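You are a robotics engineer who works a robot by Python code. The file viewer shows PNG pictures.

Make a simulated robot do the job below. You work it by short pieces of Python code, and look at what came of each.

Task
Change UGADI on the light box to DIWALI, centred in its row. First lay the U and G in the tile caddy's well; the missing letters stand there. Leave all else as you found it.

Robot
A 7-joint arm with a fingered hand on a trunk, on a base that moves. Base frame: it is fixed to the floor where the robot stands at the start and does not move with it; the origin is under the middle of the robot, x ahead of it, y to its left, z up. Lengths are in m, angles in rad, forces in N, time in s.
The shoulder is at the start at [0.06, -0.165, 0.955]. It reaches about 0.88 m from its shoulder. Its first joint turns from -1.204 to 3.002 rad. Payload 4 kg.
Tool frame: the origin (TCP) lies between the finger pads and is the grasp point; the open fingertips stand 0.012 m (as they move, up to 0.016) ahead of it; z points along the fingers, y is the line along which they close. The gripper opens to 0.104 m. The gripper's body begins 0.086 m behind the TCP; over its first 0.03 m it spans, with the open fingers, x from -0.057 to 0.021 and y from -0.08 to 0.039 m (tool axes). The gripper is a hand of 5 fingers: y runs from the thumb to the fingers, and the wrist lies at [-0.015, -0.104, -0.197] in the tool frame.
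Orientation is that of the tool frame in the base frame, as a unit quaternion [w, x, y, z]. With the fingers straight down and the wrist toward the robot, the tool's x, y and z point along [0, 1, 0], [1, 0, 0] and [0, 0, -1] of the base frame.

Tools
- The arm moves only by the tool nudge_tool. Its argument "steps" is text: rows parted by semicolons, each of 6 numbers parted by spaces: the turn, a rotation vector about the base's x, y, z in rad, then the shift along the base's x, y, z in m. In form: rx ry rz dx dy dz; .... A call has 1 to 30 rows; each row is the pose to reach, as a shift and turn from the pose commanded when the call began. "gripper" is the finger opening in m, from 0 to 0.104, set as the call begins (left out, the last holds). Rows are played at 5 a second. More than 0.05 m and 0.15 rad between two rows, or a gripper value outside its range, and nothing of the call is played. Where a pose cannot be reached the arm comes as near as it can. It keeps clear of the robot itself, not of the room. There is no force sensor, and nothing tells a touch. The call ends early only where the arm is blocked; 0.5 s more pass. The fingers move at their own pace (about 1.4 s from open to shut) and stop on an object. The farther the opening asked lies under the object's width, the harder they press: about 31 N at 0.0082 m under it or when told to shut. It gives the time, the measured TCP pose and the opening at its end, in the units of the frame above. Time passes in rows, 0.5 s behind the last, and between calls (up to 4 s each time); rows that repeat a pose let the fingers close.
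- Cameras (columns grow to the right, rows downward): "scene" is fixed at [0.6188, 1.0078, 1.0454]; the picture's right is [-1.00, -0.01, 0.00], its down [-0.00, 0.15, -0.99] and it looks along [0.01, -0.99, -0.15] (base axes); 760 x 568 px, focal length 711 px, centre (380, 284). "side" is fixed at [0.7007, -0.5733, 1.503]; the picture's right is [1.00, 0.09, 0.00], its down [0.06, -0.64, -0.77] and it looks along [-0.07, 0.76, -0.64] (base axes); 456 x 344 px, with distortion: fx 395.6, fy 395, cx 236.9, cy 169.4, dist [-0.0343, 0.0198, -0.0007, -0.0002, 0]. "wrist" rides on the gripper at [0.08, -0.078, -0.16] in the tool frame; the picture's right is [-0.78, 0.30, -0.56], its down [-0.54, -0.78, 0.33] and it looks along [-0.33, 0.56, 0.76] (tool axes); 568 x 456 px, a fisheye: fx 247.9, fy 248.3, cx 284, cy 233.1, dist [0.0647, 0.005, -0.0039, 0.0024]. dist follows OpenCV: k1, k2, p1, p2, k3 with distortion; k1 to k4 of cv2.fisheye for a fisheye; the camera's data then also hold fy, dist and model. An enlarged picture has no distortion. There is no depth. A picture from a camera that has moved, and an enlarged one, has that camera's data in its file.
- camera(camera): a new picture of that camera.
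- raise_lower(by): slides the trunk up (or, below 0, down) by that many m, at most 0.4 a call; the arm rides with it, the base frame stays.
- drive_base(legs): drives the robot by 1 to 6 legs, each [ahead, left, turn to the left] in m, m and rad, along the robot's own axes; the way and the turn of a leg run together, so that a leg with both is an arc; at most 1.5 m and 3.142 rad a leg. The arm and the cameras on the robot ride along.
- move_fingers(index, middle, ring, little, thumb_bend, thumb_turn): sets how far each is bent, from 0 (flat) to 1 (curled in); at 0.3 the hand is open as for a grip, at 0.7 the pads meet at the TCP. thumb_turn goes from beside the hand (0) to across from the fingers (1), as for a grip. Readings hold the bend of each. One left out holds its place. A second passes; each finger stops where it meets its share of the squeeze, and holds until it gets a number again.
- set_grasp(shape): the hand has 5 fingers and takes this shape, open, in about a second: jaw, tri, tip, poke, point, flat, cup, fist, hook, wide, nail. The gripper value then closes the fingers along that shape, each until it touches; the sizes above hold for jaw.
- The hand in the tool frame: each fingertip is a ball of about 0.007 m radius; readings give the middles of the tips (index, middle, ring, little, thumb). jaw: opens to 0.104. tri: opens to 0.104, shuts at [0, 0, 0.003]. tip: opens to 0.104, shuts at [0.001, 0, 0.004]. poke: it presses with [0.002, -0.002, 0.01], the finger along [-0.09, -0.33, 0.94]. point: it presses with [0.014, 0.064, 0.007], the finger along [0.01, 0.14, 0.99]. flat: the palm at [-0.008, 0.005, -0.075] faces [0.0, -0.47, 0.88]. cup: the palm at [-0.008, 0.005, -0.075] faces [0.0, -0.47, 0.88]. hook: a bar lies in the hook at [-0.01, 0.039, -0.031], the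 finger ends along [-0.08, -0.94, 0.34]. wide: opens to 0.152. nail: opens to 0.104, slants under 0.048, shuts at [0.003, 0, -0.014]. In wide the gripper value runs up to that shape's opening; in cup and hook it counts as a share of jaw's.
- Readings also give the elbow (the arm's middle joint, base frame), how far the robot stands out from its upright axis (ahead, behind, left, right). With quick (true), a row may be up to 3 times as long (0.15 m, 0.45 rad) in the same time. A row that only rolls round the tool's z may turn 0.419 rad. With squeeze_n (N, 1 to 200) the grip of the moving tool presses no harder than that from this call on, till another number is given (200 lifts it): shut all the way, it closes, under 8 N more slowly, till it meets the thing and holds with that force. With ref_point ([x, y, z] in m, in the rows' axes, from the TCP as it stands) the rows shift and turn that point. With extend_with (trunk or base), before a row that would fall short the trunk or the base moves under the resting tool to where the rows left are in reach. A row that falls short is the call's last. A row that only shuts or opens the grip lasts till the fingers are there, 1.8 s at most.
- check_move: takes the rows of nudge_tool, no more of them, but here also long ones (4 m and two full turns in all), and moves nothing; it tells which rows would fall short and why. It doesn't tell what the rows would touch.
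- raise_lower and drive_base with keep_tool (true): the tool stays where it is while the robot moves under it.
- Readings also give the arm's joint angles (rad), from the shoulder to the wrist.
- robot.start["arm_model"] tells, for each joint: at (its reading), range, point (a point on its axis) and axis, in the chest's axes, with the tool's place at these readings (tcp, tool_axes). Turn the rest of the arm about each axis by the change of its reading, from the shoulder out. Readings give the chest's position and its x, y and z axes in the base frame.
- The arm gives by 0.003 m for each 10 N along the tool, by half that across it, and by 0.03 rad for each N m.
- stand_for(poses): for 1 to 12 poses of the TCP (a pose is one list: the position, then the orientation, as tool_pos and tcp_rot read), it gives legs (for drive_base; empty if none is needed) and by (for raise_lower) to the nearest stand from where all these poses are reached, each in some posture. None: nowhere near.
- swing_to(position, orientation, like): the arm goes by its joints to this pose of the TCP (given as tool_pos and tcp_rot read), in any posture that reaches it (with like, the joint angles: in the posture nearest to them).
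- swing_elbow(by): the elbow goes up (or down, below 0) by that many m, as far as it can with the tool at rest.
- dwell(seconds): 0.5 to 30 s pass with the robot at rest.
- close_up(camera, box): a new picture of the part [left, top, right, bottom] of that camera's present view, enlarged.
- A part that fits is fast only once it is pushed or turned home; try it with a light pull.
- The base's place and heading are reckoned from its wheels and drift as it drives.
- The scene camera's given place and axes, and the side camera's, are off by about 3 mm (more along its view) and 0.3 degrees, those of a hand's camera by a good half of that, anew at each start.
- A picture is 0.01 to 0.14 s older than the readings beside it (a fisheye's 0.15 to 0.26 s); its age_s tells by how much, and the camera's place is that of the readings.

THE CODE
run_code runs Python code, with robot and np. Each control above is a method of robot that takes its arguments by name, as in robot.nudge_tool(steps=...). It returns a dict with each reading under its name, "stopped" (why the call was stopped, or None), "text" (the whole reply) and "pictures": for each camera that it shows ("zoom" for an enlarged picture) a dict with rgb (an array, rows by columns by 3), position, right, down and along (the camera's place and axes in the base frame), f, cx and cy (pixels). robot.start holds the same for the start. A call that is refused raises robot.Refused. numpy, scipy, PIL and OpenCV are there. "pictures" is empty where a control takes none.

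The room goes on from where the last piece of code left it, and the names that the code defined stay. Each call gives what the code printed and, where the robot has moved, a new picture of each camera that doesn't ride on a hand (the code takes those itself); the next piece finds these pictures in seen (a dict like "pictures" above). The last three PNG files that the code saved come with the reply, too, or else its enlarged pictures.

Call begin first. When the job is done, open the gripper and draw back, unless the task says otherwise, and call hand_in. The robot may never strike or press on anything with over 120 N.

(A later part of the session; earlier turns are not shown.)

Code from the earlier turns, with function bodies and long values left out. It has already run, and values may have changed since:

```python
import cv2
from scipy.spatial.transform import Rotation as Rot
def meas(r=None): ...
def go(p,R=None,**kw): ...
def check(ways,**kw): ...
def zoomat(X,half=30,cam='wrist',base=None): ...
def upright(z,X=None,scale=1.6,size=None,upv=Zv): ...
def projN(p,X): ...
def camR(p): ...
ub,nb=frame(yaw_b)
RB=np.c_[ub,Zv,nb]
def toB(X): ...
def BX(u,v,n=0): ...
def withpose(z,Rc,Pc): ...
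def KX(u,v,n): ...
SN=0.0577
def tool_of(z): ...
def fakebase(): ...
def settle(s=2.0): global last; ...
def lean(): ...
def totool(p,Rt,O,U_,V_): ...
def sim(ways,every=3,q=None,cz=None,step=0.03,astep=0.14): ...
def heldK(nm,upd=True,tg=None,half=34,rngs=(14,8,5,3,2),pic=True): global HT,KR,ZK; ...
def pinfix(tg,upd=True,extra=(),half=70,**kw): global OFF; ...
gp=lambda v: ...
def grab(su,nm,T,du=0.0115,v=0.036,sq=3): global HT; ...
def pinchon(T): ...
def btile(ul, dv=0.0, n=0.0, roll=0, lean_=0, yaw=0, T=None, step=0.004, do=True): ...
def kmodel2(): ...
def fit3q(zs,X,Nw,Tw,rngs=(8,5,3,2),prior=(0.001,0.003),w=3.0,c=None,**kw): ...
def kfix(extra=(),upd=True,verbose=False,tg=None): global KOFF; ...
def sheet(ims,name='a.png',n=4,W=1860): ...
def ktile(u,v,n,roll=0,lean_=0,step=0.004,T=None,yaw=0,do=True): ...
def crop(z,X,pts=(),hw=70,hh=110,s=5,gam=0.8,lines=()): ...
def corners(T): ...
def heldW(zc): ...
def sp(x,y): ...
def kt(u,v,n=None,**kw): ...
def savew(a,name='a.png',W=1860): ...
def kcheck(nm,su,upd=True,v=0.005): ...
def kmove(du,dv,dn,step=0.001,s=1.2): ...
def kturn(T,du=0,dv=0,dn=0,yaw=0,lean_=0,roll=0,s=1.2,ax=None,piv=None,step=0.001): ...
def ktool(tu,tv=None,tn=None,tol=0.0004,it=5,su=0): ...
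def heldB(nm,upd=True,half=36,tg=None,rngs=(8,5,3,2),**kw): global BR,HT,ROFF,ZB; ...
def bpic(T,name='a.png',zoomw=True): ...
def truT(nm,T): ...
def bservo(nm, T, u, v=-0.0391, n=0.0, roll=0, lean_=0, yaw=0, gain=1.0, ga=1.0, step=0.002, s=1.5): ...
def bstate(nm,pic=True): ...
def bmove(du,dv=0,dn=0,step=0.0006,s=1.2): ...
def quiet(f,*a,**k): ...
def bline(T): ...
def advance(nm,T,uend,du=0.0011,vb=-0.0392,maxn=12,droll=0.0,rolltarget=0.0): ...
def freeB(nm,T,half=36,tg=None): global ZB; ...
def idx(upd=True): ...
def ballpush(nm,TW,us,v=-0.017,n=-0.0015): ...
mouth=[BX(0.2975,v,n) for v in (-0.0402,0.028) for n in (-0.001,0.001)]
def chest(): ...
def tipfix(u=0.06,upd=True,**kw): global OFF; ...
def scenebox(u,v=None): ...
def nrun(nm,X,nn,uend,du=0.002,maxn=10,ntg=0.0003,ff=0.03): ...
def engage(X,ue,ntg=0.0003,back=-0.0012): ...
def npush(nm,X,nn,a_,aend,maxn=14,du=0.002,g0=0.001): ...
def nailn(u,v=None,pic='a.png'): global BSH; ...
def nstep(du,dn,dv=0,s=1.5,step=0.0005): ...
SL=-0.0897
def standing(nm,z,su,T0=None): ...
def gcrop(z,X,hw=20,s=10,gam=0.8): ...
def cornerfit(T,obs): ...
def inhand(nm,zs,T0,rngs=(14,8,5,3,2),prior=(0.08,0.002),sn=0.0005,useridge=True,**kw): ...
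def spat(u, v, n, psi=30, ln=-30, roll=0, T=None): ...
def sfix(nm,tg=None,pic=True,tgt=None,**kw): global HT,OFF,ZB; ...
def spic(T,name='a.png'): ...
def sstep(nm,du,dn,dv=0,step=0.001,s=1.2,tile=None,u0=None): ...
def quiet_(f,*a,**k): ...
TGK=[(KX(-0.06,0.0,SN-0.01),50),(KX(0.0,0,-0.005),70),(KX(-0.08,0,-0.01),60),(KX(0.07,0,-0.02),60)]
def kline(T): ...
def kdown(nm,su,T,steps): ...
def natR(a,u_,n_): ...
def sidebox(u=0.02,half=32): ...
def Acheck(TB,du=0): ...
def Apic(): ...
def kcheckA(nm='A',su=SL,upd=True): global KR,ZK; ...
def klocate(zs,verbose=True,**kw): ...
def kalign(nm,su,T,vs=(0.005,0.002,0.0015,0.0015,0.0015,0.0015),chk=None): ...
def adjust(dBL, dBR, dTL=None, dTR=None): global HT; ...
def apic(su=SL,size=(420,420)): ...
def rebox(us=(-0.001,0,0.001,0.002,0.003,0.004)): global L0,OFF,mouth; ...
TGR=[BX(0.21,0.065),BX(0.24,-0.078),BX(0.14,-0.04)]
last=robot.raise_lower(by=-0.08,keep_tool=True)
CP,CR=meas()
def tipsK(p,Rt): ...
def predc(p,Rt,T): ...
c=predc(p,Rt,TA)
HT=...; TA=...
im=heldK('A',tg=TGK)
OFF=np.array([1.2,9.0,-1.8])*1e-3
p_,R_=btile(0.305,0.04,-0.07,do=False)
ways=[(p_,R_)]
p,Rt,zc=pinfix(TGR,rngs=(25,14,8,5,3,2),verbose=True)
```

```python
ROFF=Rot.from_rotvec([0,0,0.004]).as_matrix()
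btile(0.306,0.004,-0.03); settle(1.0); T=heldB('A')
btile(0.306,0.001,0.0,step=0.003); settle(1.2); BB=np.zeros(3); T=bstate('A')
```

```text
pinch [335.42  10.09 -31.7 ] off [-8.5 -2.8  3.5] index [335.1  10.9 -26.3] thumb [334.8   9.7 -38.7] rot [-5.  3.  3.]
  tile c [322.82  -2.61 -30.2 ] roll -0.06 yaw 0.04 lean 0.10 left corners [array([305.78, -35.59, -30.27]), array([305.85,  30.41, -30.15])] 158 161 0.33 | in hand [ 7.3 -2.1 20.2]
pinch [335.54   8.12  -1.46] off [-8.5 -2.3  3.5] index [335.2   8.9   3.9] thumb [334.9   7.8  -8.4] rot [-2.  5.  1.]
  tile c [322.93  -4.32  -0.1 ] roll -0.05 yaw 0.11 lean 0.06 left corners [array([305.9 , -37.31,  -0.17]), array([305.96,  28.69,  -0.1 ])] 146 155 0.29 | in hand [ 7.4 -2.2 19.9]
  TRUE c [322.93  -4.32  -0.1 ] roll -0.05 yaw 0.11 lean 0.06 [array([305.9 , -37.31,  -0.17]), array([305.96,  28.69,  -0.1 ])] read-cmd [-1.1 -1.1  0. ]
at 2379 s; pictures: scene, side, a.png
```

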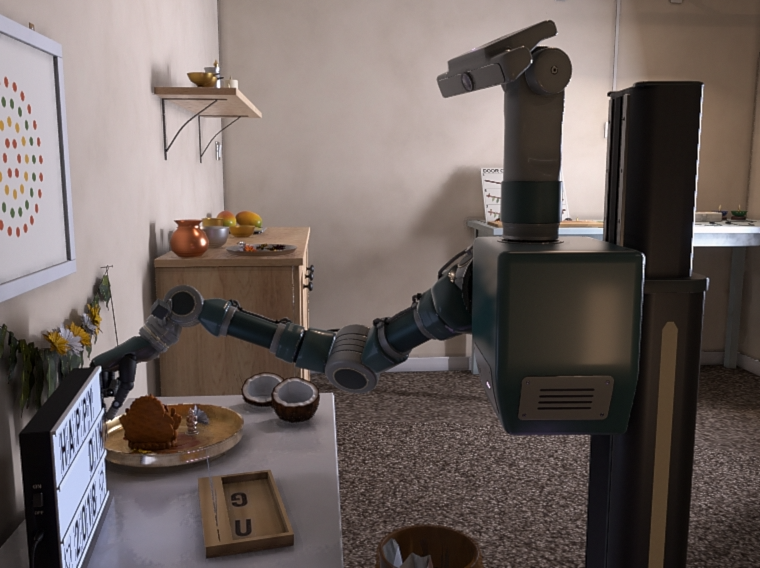

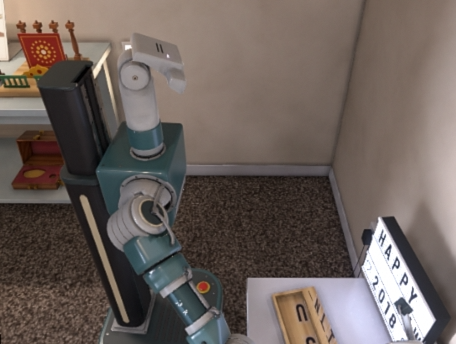

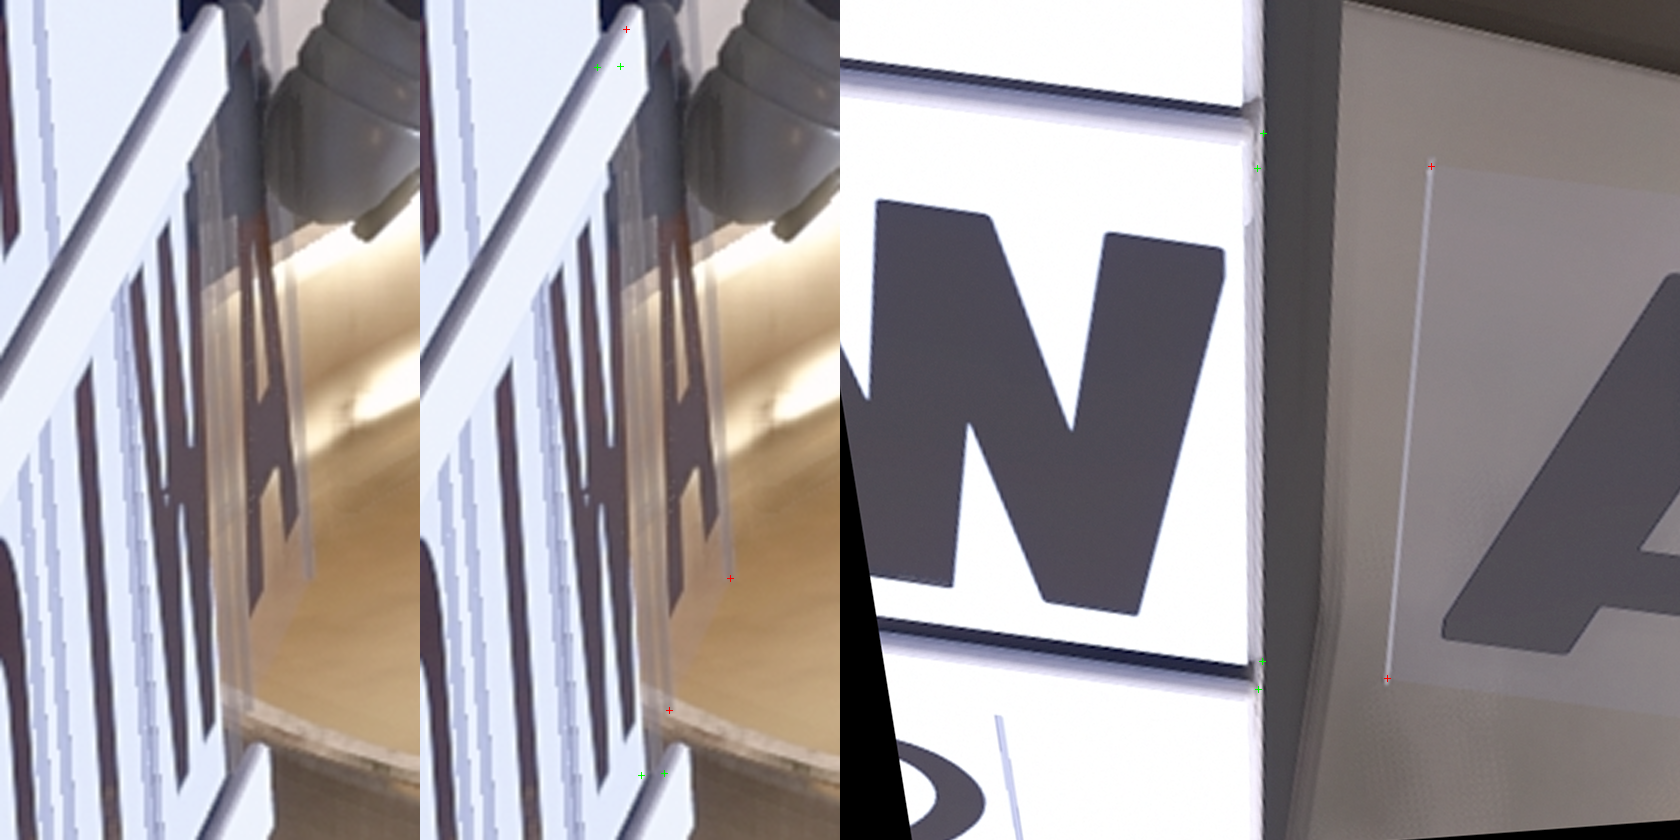

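```python
def bzoom(T):
    s,sh,info=scenebox(0.2975); cs=corners(T)
    a=crop(s,BX(0.2975,-0.036,0),[cs,mouth],hw=35,hh=50,s=8,gam=0.7); a0=crop(s,BX(0.2975,-0.036,0),hw=35,hh=50,s=8,gam=0.7)
    z=withpose(zoomat(BX(0.2975,-0.002,0)-OFF,half=26,base=fakebase()),camR(ZB[0]),ZB[0]['position'])
    v=upright(z,BX(0.2975,-0.002,0),scale=1.7,size=(700,800)); c=(255*(v['rgb']/255.)**0.8).astype(np.uint8).copy()
    for P_,col in ((cs,(255,0,0)),(mouth,(0,255,0))):
        for q in projN(v,np.array(P_)): cv2.drawMarker(c,(int(round(q[0])),int(round(q[1]))),col,cv2.MARKER_CROSS,7,1)
    print('scene shift',(sh*1e3).round(2),info['n'],info['of']); savew(np.hstack([a0,a,c]))
bservo('A',T,0.302,roll=-1.5,gain=0.8); T=quiet(bstate,'A',pic=False); print(bline(T))
bservo('A',T,0.2995,roll=-1.5,gain=0.7); T=quiet(bstate,'A',pic=False); print(bline(T)); bzoom(T)
```

```text
fit n 2607/2767 rms 0.25 [ 1.16  0.1   0.6   1.78 -0.07 -0.06] sd [0.11 0.07 0.08 0.01 0.03 0.03]
low [301.78 -38.89  -0.09] top [303.54  27.09  -0.15] roll -1.53 yaw 0.12 | hand [ 7.3 -2.2 20. ] off [-8.7 -2.4  3.5]
    fit n 2575/2727 rms 0.25 [-0.46  0.46  0.91 -0.19 -0.9  -0.83] sd [0.1  0.07 0.08 0.01 0.03 0.03]
low [299.45 -39.64  -0.61] top [301.29  26.33  -0.61] roll -1.60 yaw -0.42 | hand [ 7.3 -2.1 20.1] off [-8.7 -2.9  2.6]
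scene shift [ 1.66 -0.47  0.31] 993 994
at 2383 s; pictures: scene, side, a.png
```

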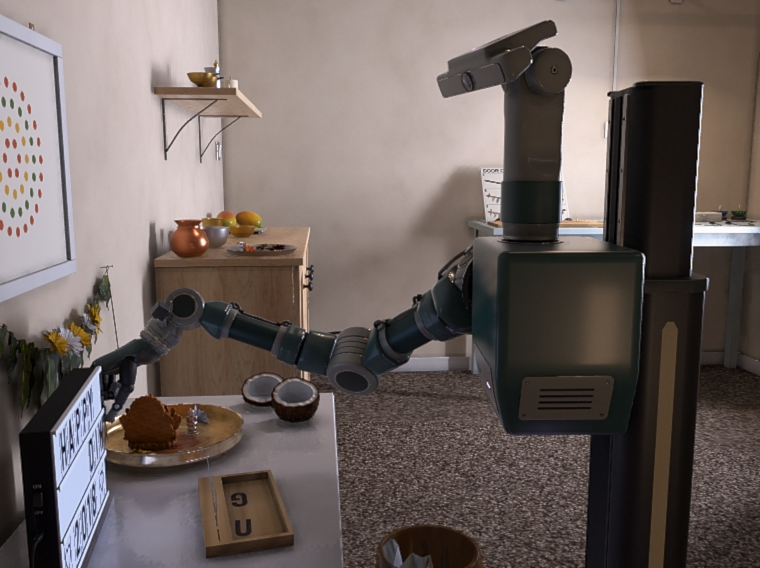

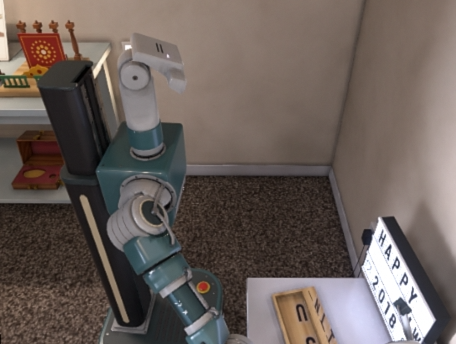

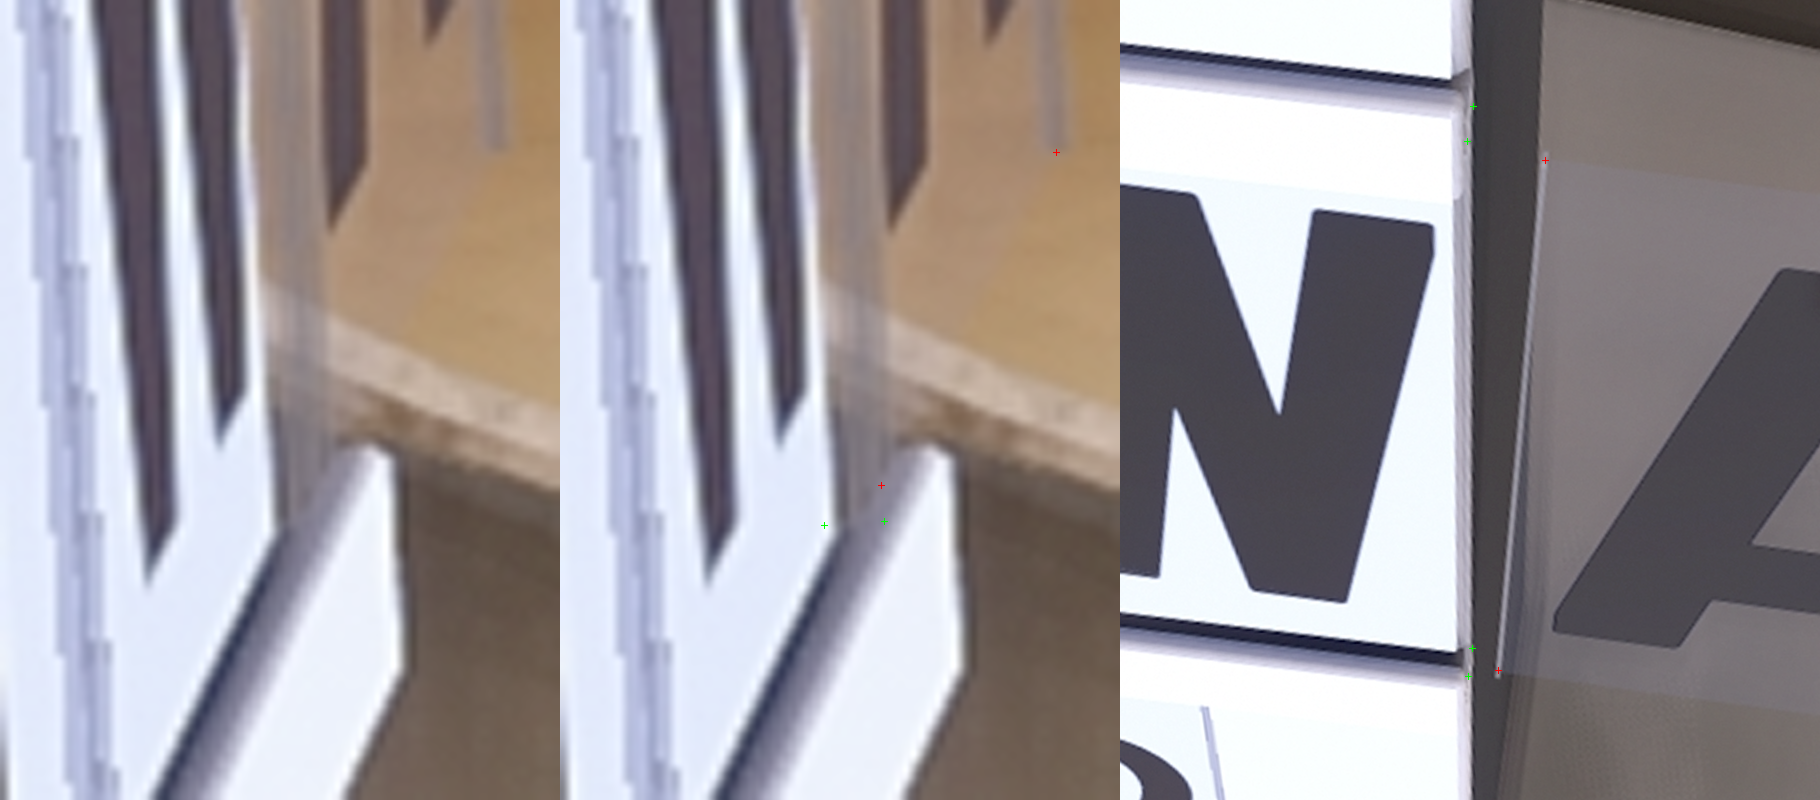

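```python
def bcentre(nm,T,u=0.2992,roll=-1.5,it=6):
    for k in range(it):
        c=[toB(x) for x in corners(T)[:2]]
        if abs(c[0][1]+0.0391)<0.00035 and abs(c[0][2])<0.00022 and abs(c[1][2])<0.0003 and c[0][0]<u+0.0012: return T,True
        bservo(nm,T,u,roll=roll,gain=0.6,ga=0.5); T=quiet(bstate,nm,pic=False); print(bline(T))
    return T,False
T,ok=bcentre('A',T); print(ok); bzoom(T)
```

```text
fit n 2555/2720 rms 0.26 [-0.9   0.56  2.31 -0.34  0.16 -1.86] sd [0.1  0.07 0.08 0.01 0.03 0.03]
low [299.74 -39.84  -0.14] top [301.1   26.15   0.05] roll -1.18 yaw 0.08 | hand [ 7.3 -2.2 20. ] off [-8.5 -3.3  3. ]
    fit n 2536/2711 rms 0.25 [ 0.76 -0.62  0.09  1.47  0.26 -1.86] sd [0.1  0.07 0.08 0.01 0.03 0.03]
low [299.6  -39.14   0.69] top [301.6   26.83   0.83] roll -1.74 yaw 0.06 | hand [ 7.3 -2.1 20.2] off [-7.8 -3.1  3.7]
    fit n 2655/2826 rms 0.26 [ 0.37 -0.41  1.16  2.04 -0.04 -1.44] sd [0.09 0.06 0.08 0.01 0.02 0.03]
low [298.36 -38.17   0.85] top [300.38  27.8    1.01] roll -1.76 yaw 0.02 | hand [ 7.2 -2.  20.3] off [-8.5 -2.1  4.3]
    fit n 2633/2788 rms 0.25 [ 0.04 -0.56  2.32  2.07  0.37 -0.06] sd [0.1  0.07 0.08 0.01 0.03 0.03]
low [299.33 -38.59   0.65] top [300.73  27.39   0.39] roll -1.22 yaw 0.07 | hand [ 7.3 -2.1 20.2] off [-8.7 -1.9  4.5]
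    fit n 2624/2781 rms 0.25 [-0.39  0.78  0.63  1.03  0.21  0.48] sd [0.09 0.07 0.08 0.01 0.03 0.03]
low [299.53 -39.28  -0.04] top [301.14  26.7    0.04] roll -1.39 yaw -0.15 | hand [ 7.3 -2.1 20.1] off [-8.3 -2.4  4.3]
True
scene shift [ 1.66 -0.47  0.31] 993 994
at 2394 s; pictures: scene, side, a.png
```

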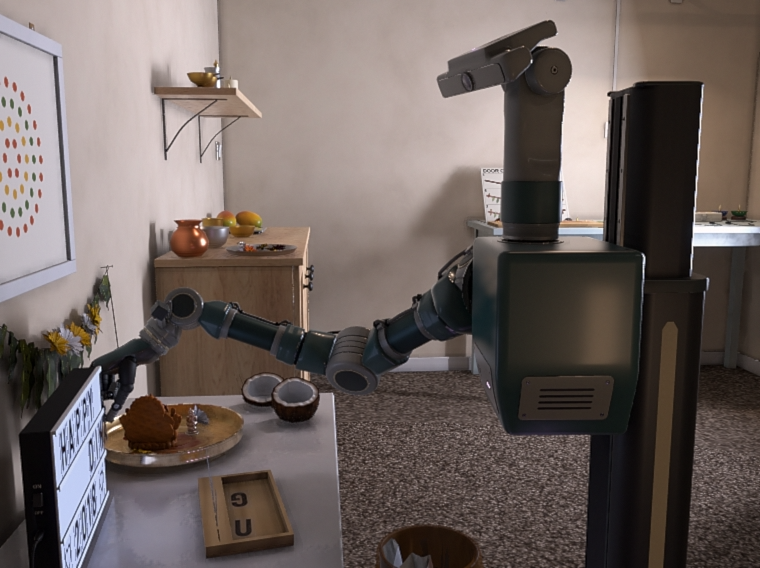

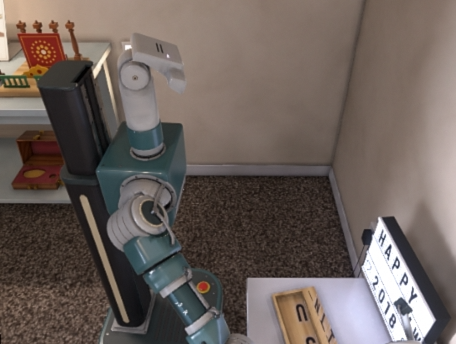

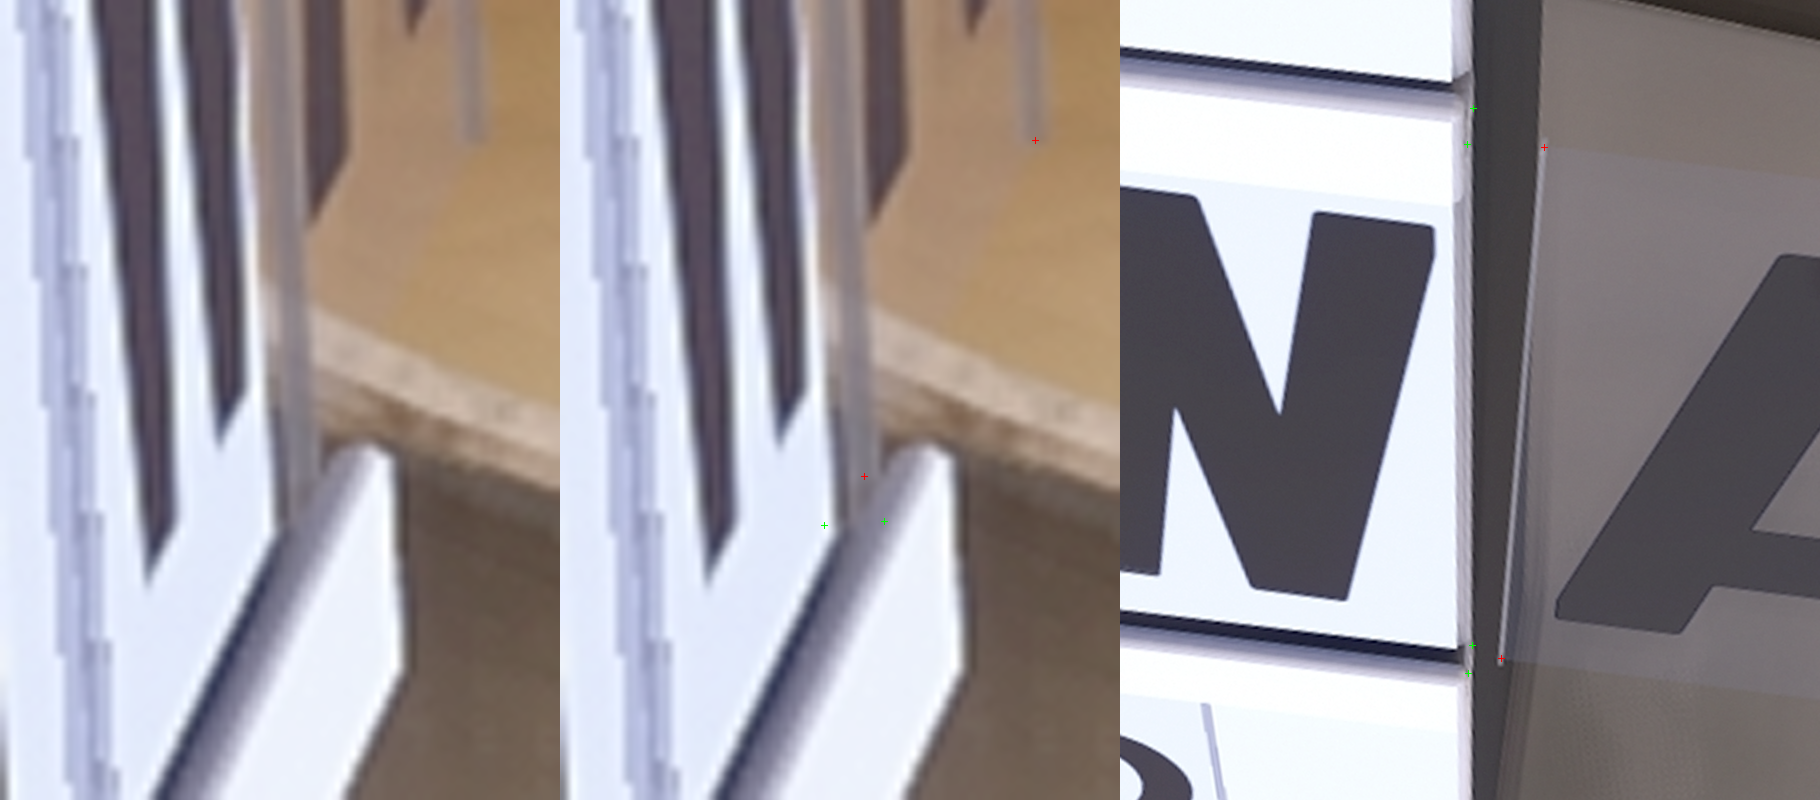

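```python
def quiet(f,*a,**k):
    import io,contextlib
    with contextlib.redirect_stdout(io.StringIO()): return f(*a,**k)
T=advance('A',T,0.2935); print('lean',lean())
```

```text
0 low [298.18 -39.39   0.18] top [299.82  26.59   0.31] roll -1.42 yaw -0.20 | hand [ 7.2 -2.  20.3] off [-8.6 -2.3  4.4]
1 low [296.8  -39.09  -0.88] top [298.14  26.9   -0.76] roll -1.16 yaw -0.08 | hand [ 7.3 -2.2 20. ] off [-9.  -2.3  3.7]
2 low [295.74 -39.38  -1.15] top [297.33  26.6   -1.19] roll -1.38 yaw -0.10 | hand [ 7.4 -2.3 19.7] off [-8.8 -2.9  3.1]
3 low [294.87 -39.17  -0.6 ] top [296.51  26.81  -0.56] roll -1.43 yaw 0.01 | hand [ 7.5 -2.3 19.7] off [-8.5 -2.9  3.5]
4 low [293.92 -38.44  -0.43] top [295.03  27.55  -0.35] roll -0.96 yaw -0.03 | hand [ 7.3 -2.3 19.8] off [-8.8 -1.8  3.3]
5 low [293.58 -38.34  -0.55] top [294.77  27.65  -0.48] roll -1.03 yaw -0.04 | hand [ 7.3 -2.3 19.8] off [-8.6 -1.4  3. ]
lean 0.12
at 2405 s; pictures: scene, side, a.png
```

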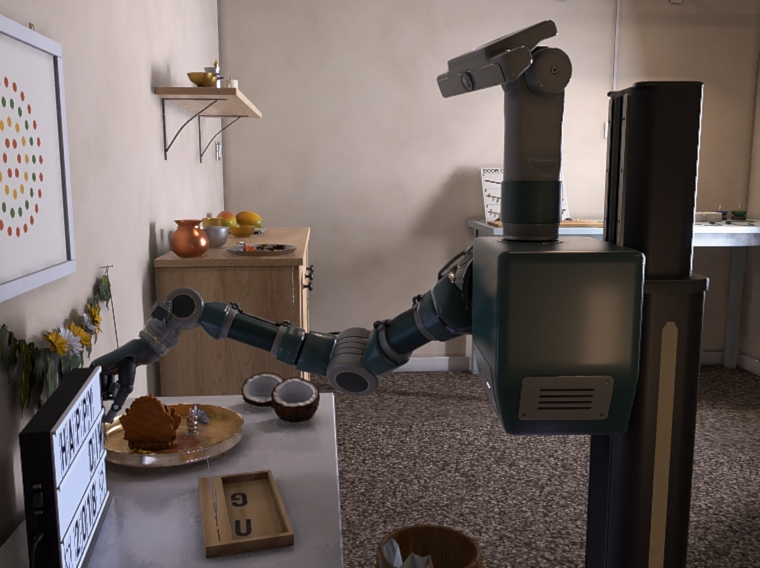

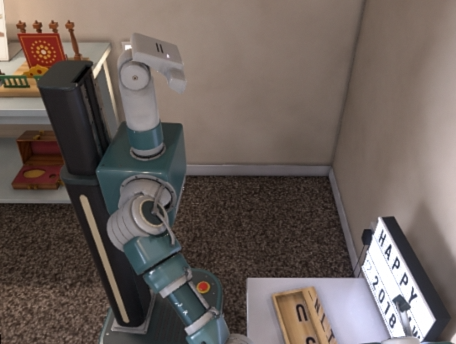

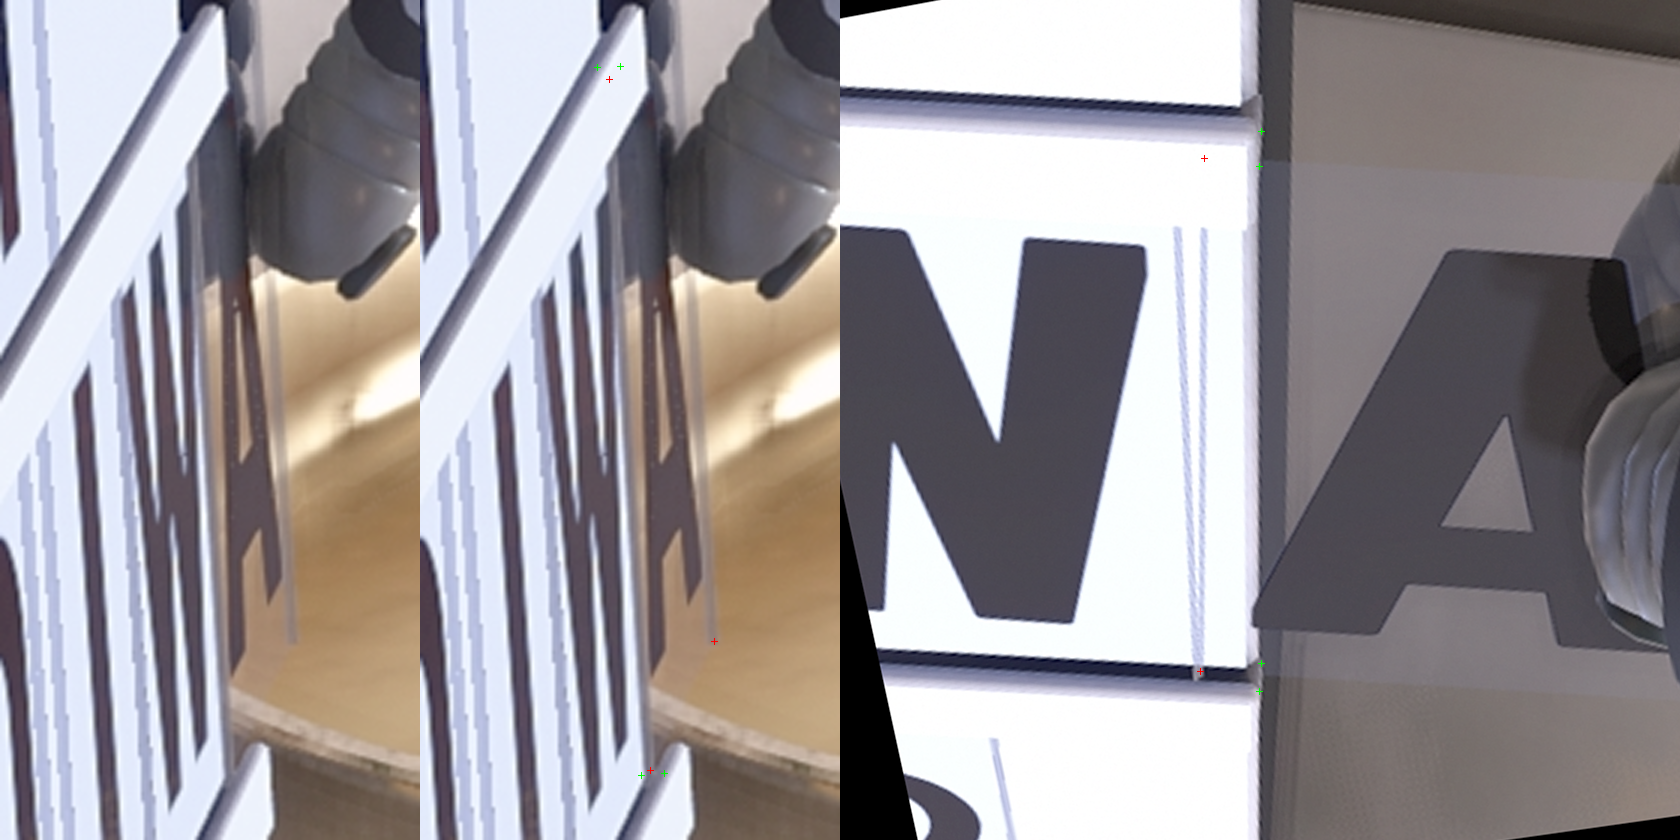

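```python
kturn(T,0,-0.0006,0.0002,ax=(ub,nb),s=1.0); T=quiet(bstate,'A',pic=False); print(bline(T))
T=advance('A',T,0.287,du=0.002,droll=0.6,vb=-0.0394); print('lean',lean())
```

```text
low [293.46 -39.18  -0.03] top [294.69  26.8   -0.13] roll -1.07 yaw 0.85 | hand [ 7.3 -2.5 19.7] off [-8.7 -1.7  3.7]
0 low [289.82 -39.19   0.  ] top [290.83  26.8   -0.11] roll -0.88 yaw 0.25 | hand [ 7.4 -2.3 19.7] off [-10.   -1.8   3.4]
1 low [288.89 -39.05  -0.16] top [289.26  26.95  -0.33] roll -0.33 yaw 0.40 | hand [ 7.6 -2.5 19.4] off [-8.9 -1.9  3.4]
2 low [287.37 -39.64   0.13] top [287.33  26.36   0.05] roll 0.04 yaw 0.51 | hand [ 7.2 -2.2 20.1] off [-8.6 -1.5  3.3]
3 low [287.06 -39.83   0.18] top [287.38  26.17   0.12] roll -0.28 yaw 0.18 | hand [ 7.3 -2.1 19.9] off [-8.4 -2.2  3.2]
lean 0.12
at 2414 s; pictures: scene, side, a.png
```

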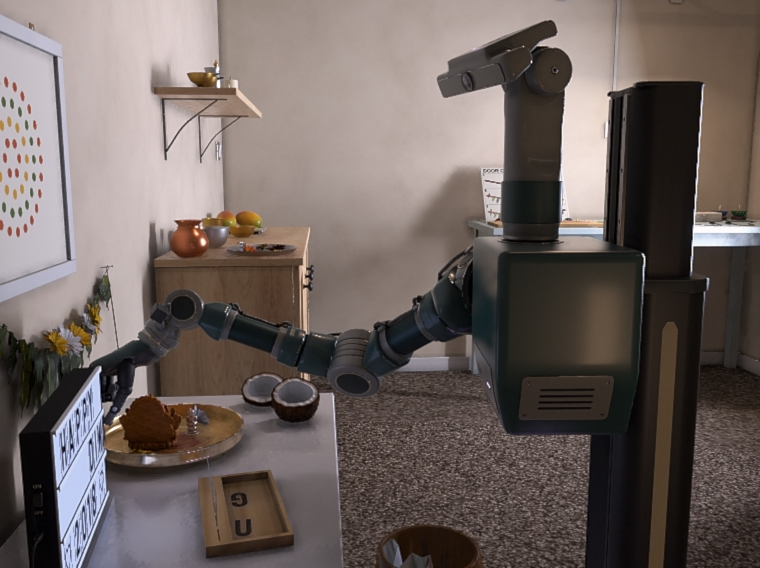

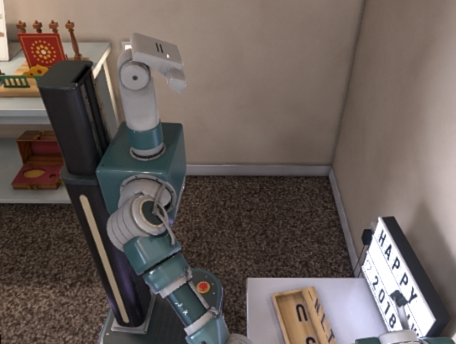

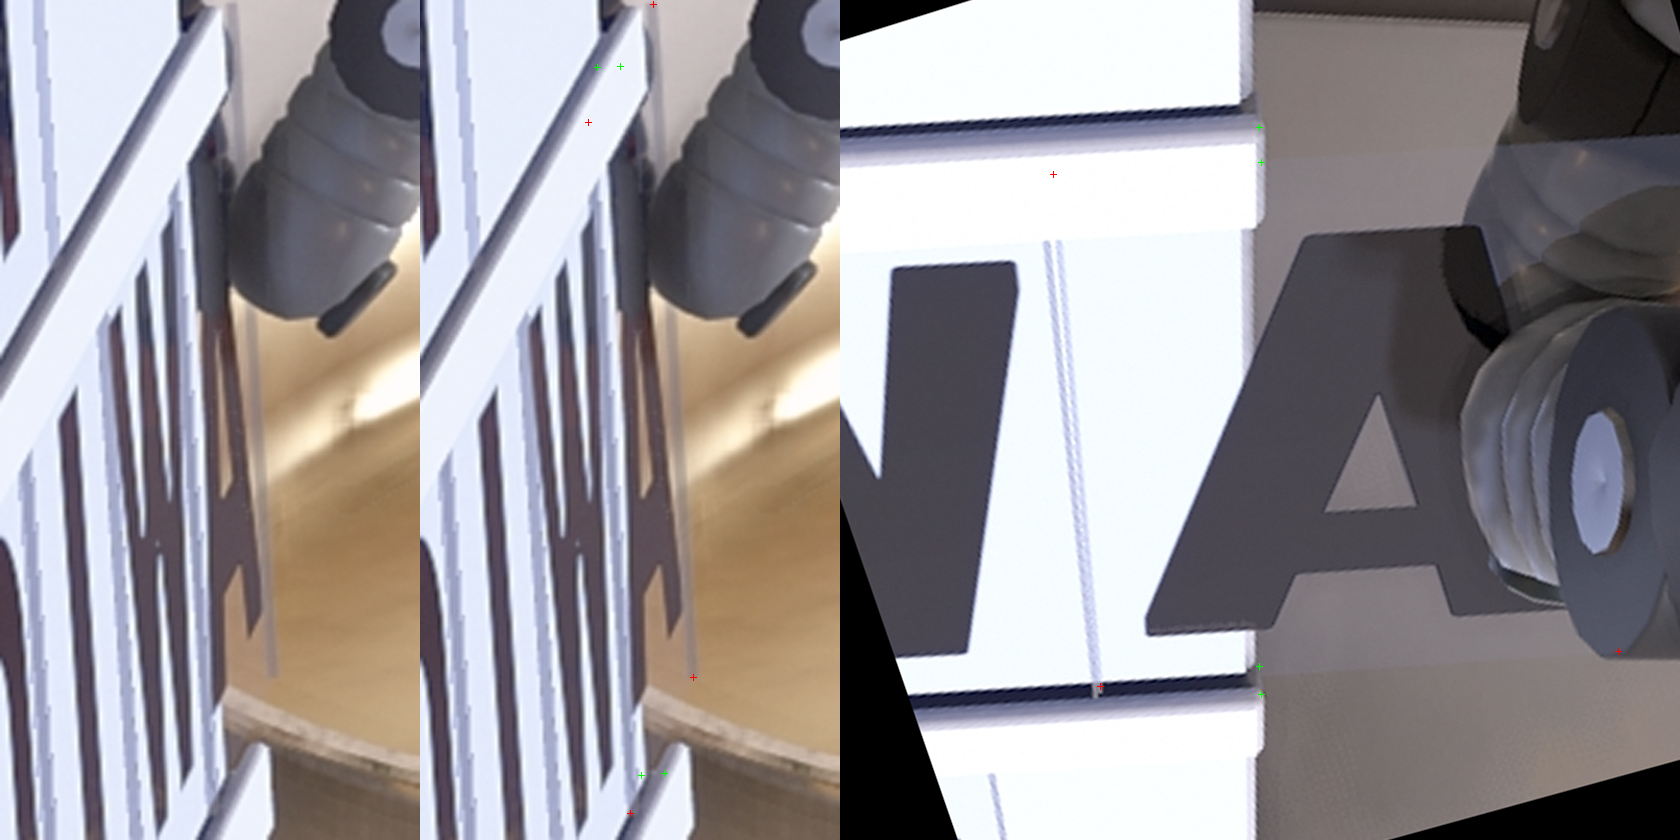

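```python
T=advance('A',T,0.2777,du=0.0025,droll=0.3,vb=-0.0394); print('lean',lean()); x=idx()
```

```text
0 low [284.32 -39.62   0.04] top [285.65  26.36  -0.14] roll -1.16 yaw 0.06 | hand [ 7.7 -2.  19.8] off [-7.8 -2.7  2.9]
STOP: in-hand change [0.0012 0.0008] stall 0
lean 0.12
  index [314.39   6.12   3.72] thumb [314.    4.9  -8.6] off [-7.8 -2.7  3. ]
at 2417 s; pictures: scene, side, a.png
```

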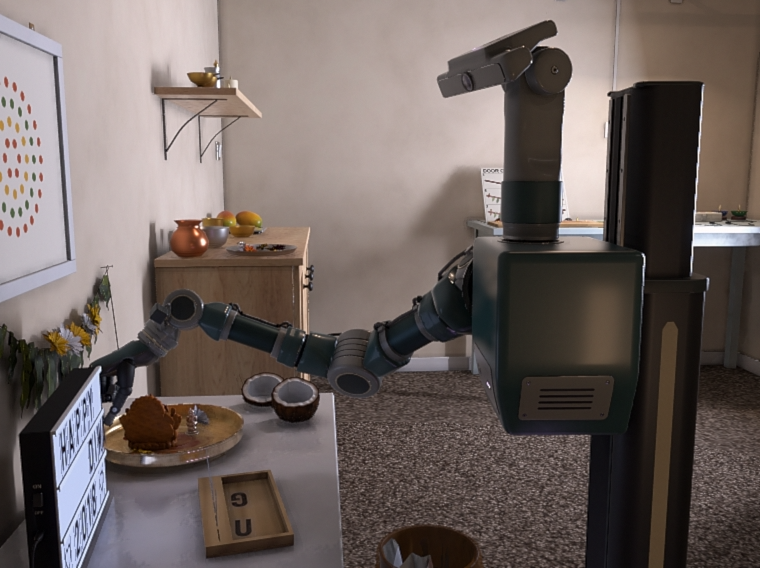

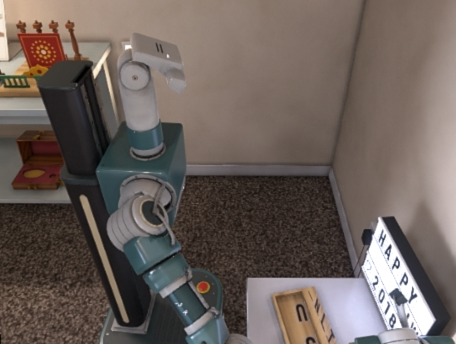

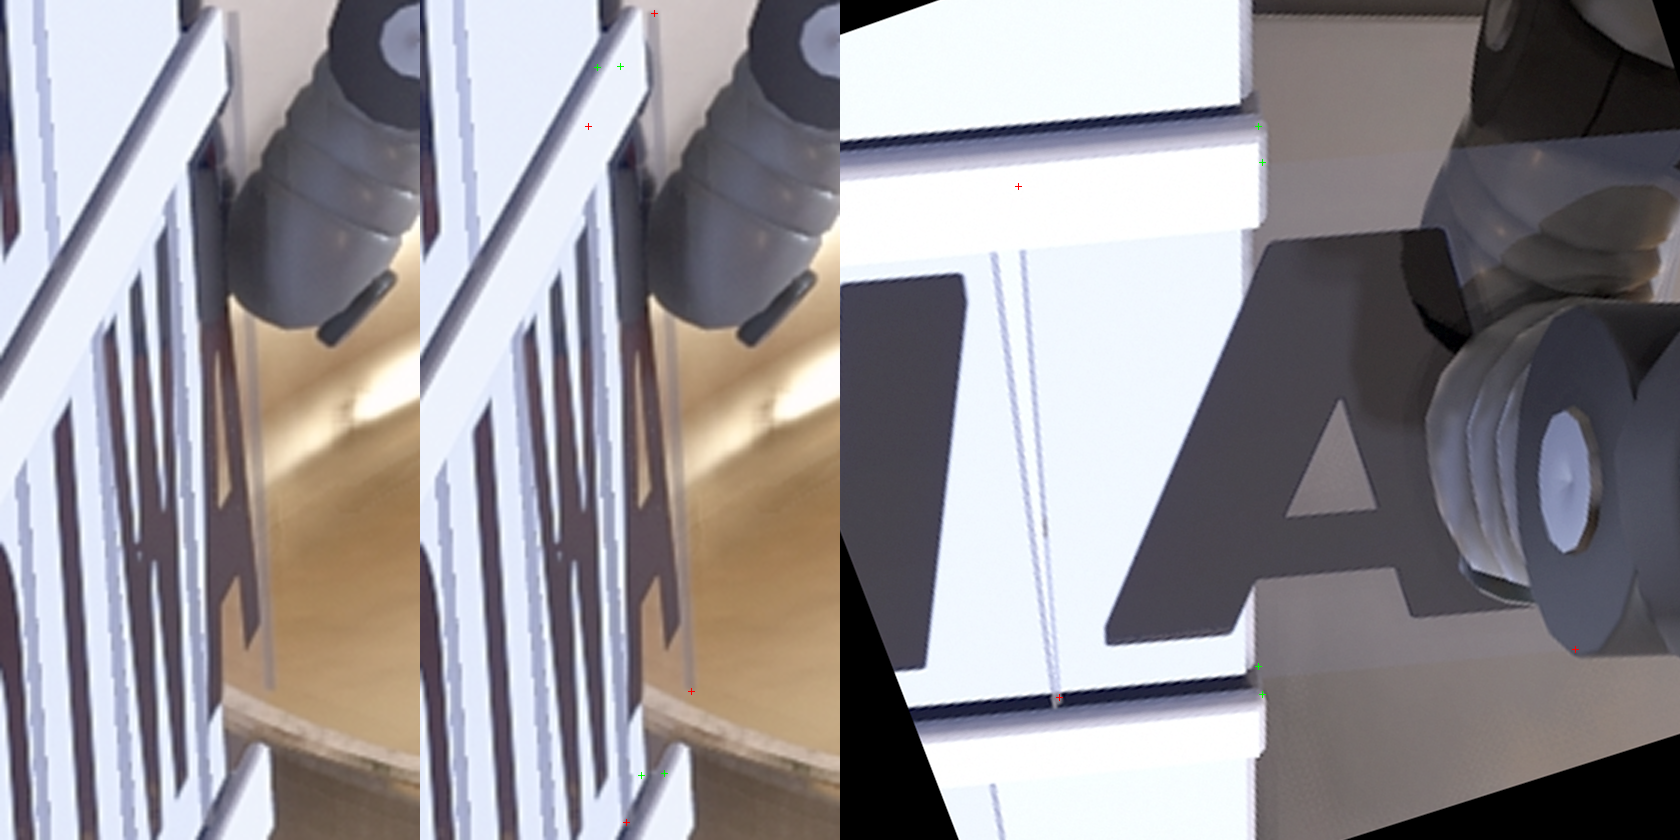

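```python
kturn(T,0,0.0003,0.0,roll=0.8,ax=(ub,nb),piv=corners(HT)[0],s=1.2); T=quiet(bstate,'A',pic=False); print(bline(T))
T=advance('A',T,0.2777,du=0.0022,droll=0.4,vb=-0.0391); print('lean',lean()); x=idx()
```

```text
low [284.5  -39.23  -0.22] top [283.32  26.76  -0.16] roll 1.03 yaw 0.13 | hand [ 7.3 -2.1 20.1] off [-8.6 -1.8  2.9]
0 low [282.86 -39.58  -0.52] top [282.1   26.42  -0.6 ] roll 0.66 yaw 2.46 | hand [ 7.3 -2.7 19.9] off [-8.1 -2.3  3.8]
STOP: in-hand change [0.0013 0.0014] stall 0
lean 0.14
  index [311.55   7.11   4.62] thumb [311.2   5.9  -7.7] off [-8.1 -2.3  3.8]
at 2421 s; pictures: scene, side, a.png
```

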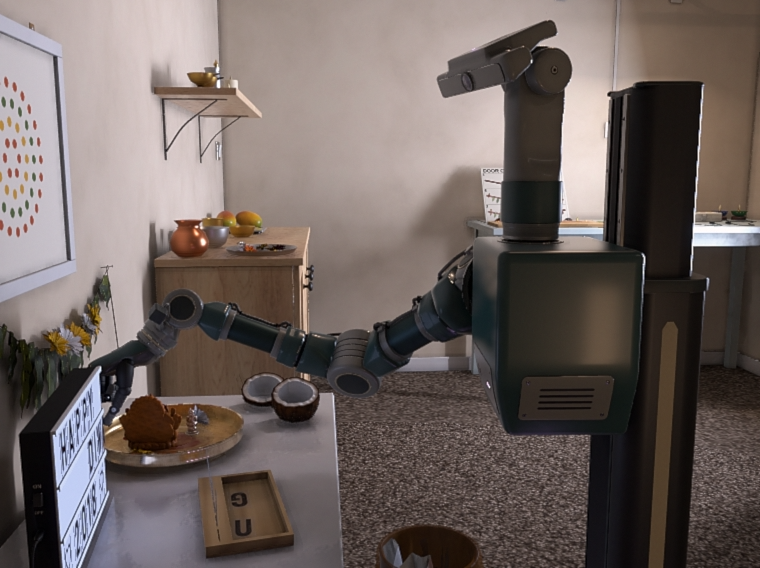

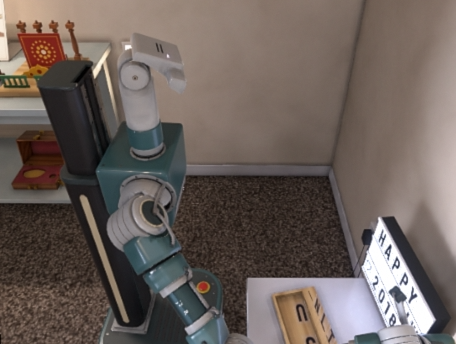

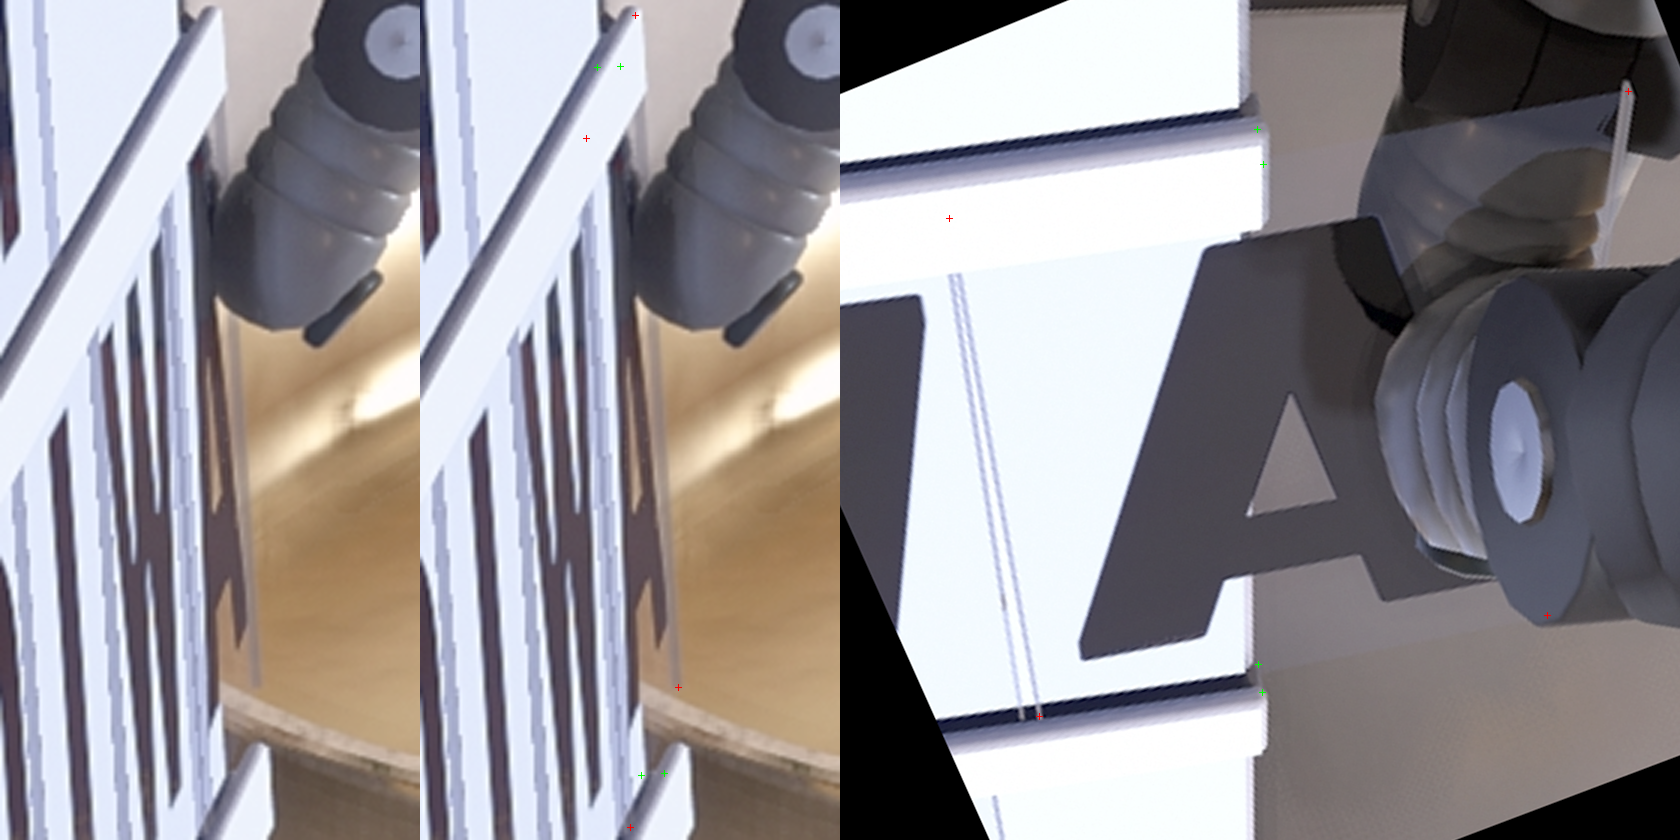

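```python
def hadvance(nm,T,uend,du=0.002,iv=0.0068,in_=0.0036,maxn=8):
    H0=[x.copy() for x in HT]; x=quiet(idx)
    for k in range(maxn):
        c=toB(corners(T)[0]); ul=(c[0]+toB(corners(T)[1])[0])/2
        if ul<=uend+0.0004: break
        st=min(du,ul-uend)
        bmove(-st,np.clip(0.5*(iv-x[1]),-0.0004,0.0004),np.clip(0.5*(in_-x[2]),-0.0004,0.0004),step=0.0008)
        T=quiet(bstate,nm,pic=False); p,Rt=tool_of(ZB[0]); x=toB(p+Rt@np.array(last['fingertips'][0])); print(k,bline(T),'idx',(x*1e3).round(1))
        sl=(HT[0]-H0[0])@H0[1]
        if sl>0.001 or abs(np.degrees((T[1]@RB)[1]))>2.0: print('STOP slip',sl); break
    bpic(T); return T
T=hadvance('A',T,0.2777); print('lean',lean())
```

```text
0 low [279.37 -40.09  -0.01] top [279.43  25.91  -0.18] roll -0.05 yaw 0.72 | hand [ 7.4 -2.1 20.2] off [-9.1 -2.6  3.5] idx [308.6   6.6   3.9]
1 low [277.18 -39.52  -0.19] top [278.17  26.47  -0.31] roll -0.86 yaw 0.72 | hand [ 7.8 -2.2 19.6] off [-8.9 -3.1  3.6] idx [307.1   6.3   3.9]
lean 0.12
at 2425 s; pictures: scene, side, a.png
```

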